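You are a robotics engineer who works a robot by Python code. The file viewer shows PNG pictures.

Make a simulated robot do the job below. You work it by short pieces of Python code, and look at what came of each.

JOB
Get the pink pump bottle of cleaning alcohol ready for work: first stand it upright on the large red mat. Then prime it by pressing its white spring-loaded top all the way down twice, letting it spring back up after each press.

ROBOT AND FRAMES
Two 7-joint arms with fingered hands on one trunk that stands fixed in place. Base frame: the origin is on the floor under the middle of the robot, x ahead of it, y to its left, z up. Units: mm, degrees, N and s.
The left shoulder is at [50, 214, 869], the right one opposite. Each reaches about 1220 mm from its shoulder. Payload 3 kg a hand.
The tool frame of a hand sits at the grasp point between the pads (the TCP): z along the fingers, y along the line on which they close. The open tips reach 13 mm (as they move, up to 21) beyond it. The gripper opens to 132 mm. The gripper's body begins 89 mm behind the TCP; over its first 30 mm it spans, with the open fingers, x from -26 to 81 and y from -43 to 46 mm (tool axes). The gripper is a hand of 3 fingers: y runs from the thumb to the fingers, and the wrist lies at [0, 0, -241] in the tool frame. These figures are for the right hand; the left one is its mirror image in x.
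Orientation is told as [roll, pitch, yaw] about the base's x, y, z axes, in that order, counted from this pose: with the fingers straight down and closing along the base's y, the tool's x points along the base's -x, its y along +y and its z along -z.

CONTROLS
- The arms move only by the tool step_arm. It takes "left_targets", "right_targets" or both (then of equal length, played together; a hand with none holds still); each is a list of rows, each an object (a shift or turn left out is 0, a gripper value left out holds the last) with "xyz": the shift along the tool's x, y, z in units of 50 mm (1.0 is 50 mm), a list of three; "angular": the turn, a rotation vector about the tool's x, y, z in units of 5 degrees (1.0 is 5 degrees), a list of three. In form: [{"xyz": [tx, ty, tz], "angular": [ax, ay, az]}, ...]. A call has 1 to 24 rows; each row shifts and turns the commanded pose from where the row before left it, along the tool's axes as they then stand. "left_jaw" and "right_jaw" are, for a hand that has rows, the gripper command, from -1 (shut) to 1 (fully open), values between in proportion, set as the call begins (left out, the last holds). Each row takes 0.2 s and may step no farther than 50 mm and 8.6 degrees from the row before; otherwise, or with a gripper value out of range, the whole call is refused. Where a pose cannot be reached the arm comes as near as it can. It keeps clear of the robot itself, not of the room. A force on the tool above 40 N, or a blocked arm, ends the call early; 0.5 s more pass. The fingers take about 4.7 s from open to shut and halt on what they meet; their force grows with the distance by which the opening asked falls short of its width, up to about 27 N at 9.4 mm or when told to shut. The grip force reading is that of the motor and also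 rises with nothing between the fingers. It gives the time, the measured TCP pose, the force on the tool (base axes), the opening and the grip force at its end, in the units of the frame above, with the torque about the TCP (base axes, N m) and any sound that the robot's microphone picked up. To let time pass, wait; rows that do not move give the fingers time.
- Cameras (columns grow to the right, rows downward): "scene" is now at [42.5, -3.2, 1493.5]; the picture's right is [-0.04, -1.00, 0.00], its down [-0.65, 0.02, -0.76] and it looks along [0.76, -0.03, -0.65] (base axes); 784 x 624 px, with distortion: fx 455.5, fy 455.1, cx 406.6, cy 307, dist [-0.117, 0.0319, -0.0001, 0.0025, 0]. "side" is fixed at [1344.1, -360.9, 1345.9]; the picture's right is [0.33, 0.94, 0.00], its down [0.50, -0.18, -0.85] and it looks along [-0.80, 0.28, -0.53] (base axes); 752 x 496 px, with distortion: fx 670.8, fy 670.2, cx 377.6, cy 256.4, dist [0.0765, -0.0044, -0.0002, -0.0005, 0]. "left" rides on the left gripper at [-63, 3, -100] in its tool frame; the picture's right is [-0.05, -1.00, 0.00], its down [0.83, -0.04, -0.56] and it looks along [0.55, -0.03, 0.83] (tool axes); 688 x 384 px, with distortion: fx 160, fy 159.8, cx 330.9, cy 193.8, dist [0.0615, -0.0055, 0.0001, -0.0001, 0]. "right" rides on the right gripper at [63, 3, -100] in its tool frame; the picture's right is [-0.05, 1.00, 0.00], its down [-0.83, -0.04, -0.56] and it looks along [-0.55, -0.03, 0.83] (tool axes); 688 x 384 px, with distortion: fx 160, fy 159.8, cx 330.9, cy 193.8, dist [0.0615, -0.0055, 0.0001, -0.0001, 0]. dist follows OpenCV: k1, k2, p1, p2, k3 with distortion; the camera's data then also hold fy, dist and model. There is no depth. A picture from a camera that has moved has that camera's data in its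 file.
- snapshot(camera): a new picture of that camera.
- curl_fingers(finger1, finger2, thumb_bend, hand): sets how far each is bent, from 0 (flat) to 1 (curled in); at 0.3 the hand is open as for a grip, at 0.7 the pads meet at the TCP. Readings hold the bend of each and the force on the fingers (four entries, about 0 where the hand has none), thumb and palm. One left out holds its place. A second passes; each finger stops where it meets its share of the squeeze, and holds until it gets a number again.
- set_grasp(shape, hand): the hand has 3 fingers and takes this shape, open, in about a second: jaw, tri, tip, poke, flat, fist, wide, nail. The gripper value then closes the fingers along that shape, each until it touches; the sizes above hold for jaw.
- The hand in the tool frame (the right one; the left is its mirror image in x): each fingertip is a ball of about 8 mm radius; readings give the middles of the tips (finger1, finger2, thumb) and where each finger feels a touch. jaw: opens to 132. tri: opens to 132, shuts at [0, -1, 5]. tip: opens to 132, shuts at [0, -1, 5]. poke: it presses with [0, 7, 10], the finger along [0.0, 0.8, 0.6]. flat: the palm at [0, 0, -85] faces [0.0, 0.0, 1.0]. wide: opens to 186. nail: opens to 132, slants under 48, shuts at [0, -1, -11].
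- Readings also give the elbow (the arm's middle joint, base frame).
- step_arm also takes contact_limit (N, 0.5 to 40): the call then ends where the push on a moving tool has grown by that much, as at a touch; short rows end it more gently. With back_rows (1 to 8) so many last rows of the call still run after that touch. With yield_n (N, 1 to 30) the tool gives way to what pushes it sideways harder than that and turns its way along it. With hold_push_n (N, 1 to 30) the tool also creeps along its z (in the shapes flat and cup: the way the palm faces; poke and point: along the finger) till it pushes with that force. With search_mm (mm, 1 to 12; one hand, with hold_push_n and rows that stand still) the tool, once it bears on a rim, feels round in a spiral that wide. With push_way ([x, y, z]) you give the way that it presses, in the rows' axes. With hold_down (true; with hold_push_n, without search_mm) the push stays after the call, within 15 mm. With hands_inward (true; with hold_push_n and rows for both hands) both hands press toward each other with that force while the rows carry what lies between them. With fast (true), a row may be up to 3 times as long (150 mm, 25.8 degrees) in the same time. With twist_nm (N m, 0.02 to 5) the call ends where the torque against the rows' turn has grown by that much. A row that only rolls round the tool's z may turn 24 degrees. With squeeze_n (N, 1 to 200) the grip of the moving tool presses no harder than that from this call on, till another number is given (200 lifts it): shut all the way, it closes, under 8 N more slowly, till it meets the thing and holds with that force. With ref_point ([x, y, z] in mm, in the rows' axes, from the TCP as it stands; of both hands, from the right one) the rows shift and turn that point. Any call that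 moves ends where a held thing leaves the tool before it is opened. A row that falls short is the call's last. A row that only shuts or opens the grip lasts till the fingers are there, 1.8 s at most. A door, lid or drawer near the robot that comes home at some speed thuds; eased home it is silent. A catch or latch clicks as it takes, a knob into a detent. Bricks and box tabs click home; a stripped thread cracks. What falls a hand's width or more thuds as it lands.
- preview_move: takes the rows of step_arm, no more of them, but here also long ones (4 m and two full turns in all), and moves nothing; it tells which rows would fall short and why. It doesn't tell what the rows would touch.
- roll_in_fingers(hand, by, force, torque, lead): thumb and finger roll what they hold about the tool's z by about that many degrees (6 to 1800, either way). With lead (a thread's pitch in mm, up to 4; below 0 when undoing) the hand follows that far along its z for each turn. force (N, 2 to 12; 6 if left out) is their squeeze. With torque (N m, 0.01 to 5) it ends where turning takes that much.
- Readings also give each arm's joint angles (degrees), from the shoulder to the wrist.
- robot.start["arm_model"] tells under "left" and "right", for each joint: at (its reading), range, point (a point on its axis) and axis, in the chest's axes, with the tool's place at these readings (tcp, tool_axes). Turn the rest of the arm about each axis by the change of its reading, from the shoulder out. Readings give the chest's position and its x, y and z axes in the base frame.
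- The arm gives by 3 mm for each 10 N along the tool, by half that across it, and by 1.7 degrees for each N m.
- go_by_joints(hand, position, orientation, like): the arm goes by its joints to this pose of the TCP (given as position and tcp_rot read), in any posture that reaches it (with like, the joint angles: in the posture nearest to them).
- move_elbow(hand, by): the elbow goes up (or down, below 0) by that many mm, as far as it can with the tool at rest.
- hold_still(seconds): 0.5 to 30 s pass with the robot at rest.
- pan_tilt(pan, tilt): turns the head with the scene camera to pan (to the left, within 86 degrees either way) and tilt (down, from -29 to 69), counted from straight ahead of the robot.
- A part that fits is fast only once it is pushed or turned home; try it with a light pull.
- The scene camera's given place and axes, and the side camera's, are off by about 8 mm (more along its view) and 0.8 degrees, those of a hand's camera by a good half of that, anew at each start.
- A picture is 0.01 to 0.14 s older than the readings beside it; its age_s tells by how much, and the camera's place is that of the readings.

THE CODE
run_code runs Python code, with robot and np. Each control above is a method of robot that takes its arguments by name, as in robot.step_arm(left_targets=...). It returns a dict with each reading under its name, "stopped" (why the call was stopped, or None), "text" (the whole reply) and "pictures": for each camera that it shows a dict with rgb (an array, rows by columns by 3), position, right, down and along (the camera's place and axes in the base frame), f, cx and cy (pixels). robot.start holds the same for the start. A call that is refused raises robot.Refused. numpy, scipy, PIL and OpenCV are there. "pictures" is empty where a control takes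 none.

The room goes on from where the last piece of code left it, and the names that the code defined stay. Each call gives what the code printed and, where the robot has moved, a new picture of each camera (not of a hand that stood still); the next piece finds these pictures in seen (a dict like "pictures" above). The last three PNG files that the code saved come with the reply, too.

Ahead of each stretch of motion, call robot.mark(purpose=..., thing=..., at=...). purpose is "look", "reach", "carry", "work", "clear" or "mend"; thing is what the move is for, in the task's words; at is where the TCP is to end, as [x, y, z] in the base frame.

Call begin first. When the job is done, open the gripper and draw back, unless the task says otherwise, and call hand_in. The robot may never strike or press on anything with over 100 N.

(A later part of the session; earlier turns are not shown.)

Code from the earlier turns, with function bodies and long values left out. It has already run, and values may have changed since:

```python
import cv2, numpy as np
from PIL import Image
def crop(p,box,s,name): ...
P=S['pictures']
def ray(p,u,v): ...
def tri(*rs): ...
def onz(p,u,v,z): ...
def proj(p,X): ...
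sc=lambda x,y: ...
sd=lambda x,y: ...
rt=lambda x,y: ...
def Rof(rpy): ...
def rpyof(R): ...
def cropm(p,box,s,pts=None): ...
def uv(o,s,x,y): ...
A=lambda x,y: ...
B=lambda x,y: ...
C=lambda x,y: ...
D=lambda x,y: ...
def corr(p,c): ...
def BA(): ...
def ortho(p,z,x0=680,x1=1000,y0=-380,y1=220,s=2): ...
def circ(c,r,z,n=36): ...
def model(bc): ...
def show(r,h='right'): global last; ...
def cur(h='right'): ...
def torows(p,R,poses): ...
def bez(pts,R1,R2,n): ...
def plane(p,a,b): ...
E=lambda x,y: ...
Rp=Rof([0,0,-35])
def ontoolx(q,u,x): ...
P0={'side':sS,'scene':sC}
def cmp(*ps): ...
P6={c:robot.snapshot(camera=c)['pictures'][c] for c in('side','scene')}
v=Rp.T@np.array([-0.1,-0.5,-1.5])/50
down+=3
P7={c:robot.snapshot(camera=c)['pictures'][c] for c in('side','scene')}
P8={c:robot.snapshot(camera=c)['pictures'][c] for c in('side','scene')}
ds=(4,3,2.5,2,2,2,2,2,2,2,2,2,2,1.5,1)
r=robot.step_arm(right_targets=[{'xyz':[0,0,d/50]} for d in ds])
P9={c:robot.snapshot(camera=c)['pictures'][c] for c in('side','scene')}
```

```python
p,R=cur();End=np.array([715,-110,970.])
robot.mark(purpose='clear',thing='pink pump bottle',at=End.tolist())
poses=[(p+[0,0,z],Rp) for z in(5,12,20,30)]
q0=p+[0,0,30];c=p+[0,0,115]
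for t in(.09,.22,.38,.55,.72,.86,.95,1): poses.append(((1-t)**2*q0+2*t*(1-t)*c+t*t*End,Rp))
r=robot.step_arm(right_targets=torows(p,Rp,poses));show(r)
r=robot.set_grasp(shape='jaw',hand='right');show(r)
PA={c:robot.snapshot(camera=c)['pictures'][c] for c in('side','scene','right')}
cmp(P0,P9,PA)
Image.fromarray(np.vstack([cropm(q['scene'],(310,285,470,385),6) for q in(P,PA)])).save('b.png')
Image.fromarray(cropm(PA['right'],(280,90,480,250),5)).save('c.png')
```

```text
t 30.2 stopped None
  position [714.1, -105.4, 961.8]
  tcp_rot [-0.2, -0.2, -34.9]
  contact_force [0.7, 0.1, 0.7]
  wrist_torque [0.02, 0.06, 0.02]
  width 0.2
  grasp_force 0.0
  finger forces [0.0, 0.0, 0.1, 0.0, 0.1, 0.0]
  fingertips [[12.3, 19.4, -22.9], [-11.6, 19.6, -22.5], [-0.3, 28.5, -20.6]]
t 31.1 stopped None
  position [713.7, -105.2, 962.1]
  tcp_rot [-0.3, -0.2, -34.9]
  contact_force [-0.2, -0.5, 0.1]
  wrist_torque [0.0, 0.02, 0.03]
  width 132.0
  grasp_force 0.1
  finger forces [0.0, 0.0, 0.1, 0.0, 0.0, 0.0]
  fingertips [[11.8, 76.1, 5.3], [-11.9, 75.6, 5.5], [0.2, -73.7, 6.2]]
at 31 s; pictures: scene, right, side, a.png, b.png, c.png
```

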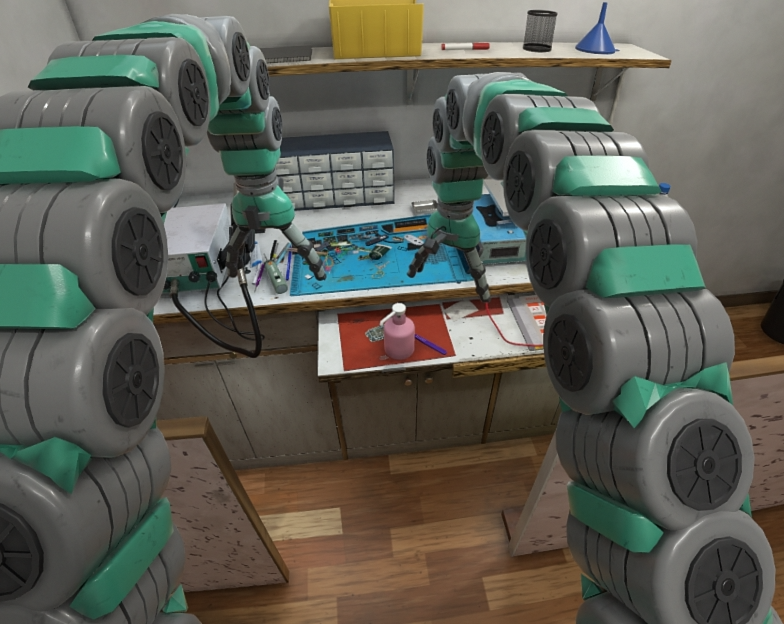

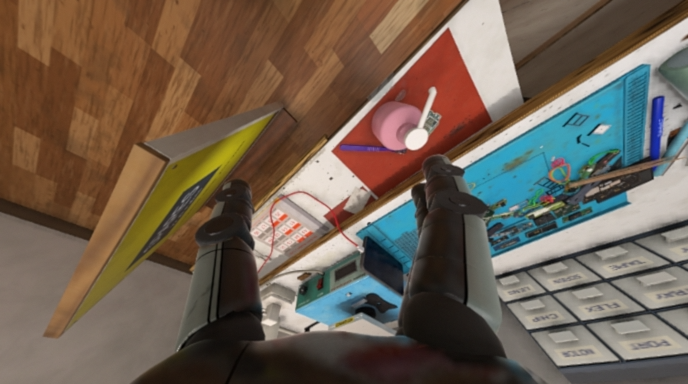

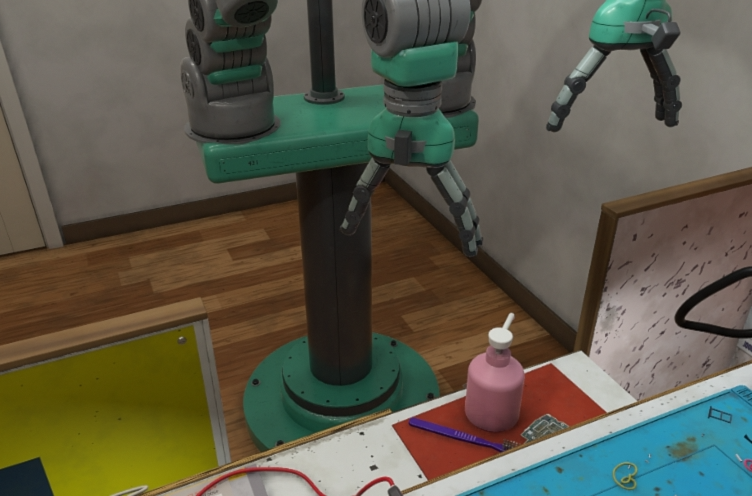

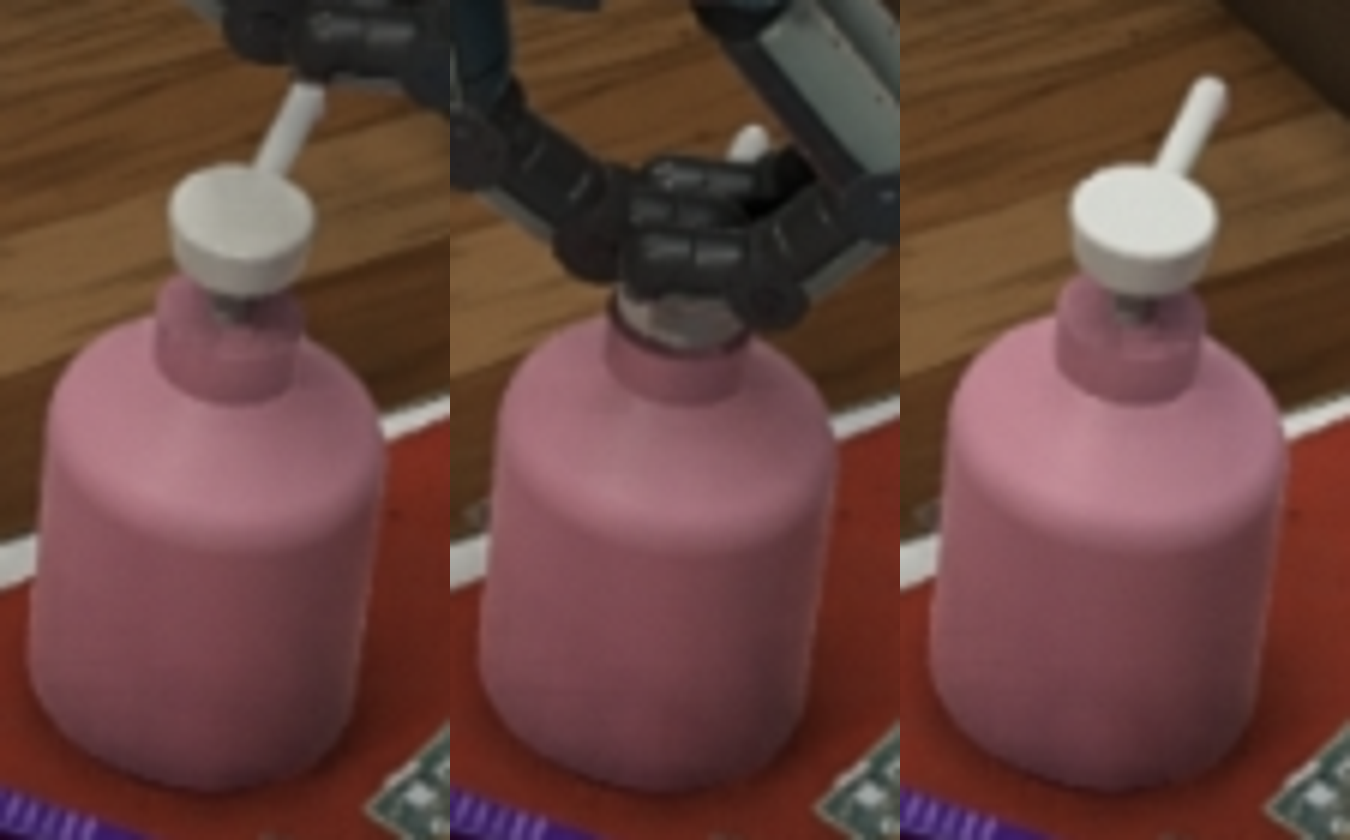

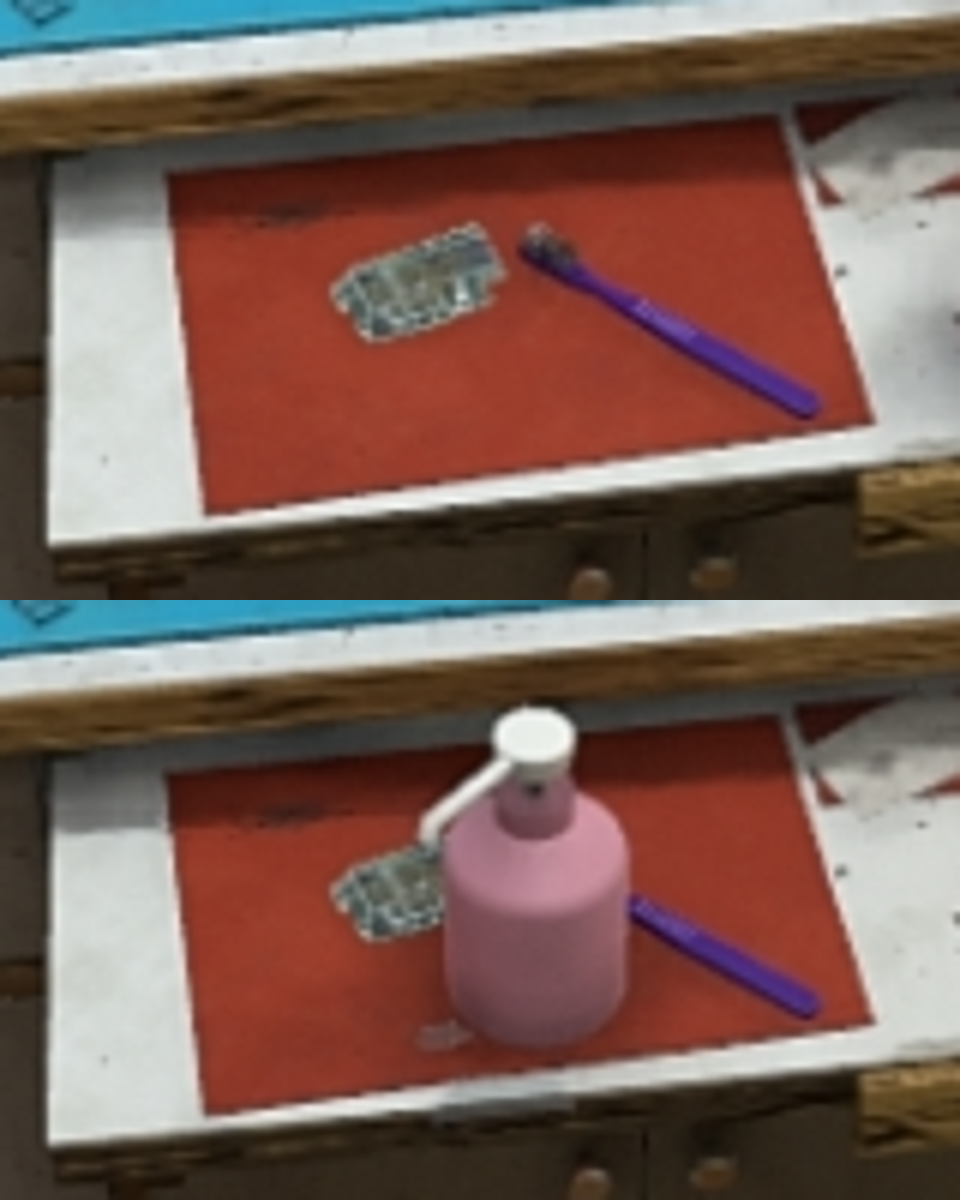

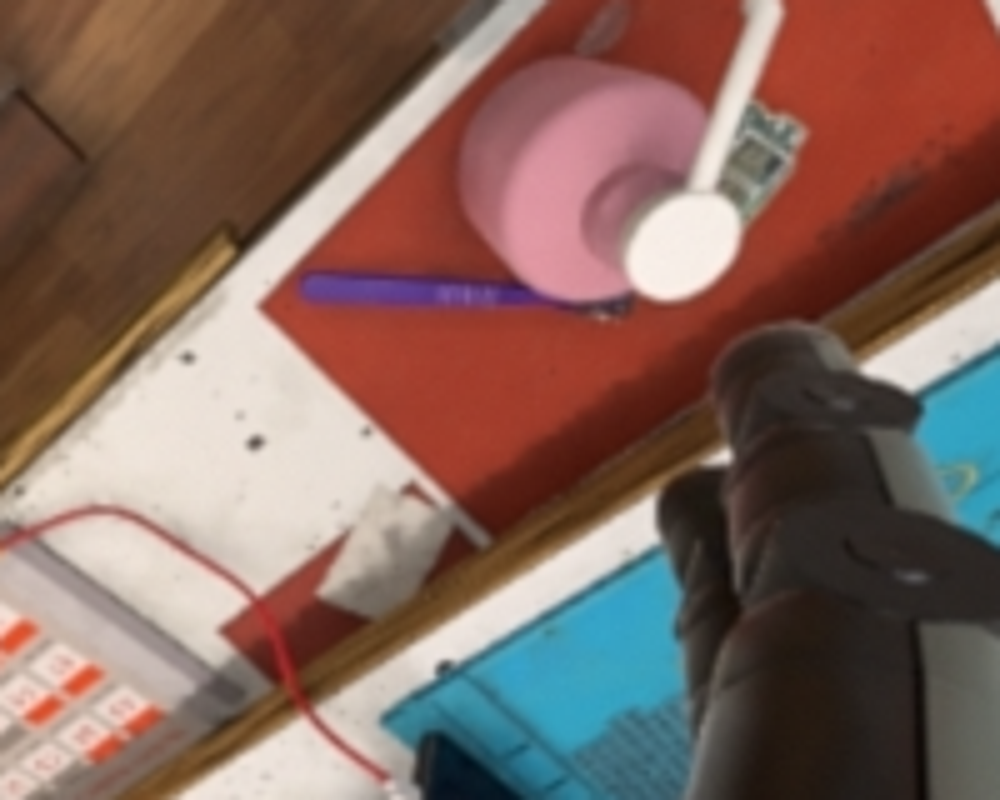

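Request:
hand_in()

```text
Handed in.
```

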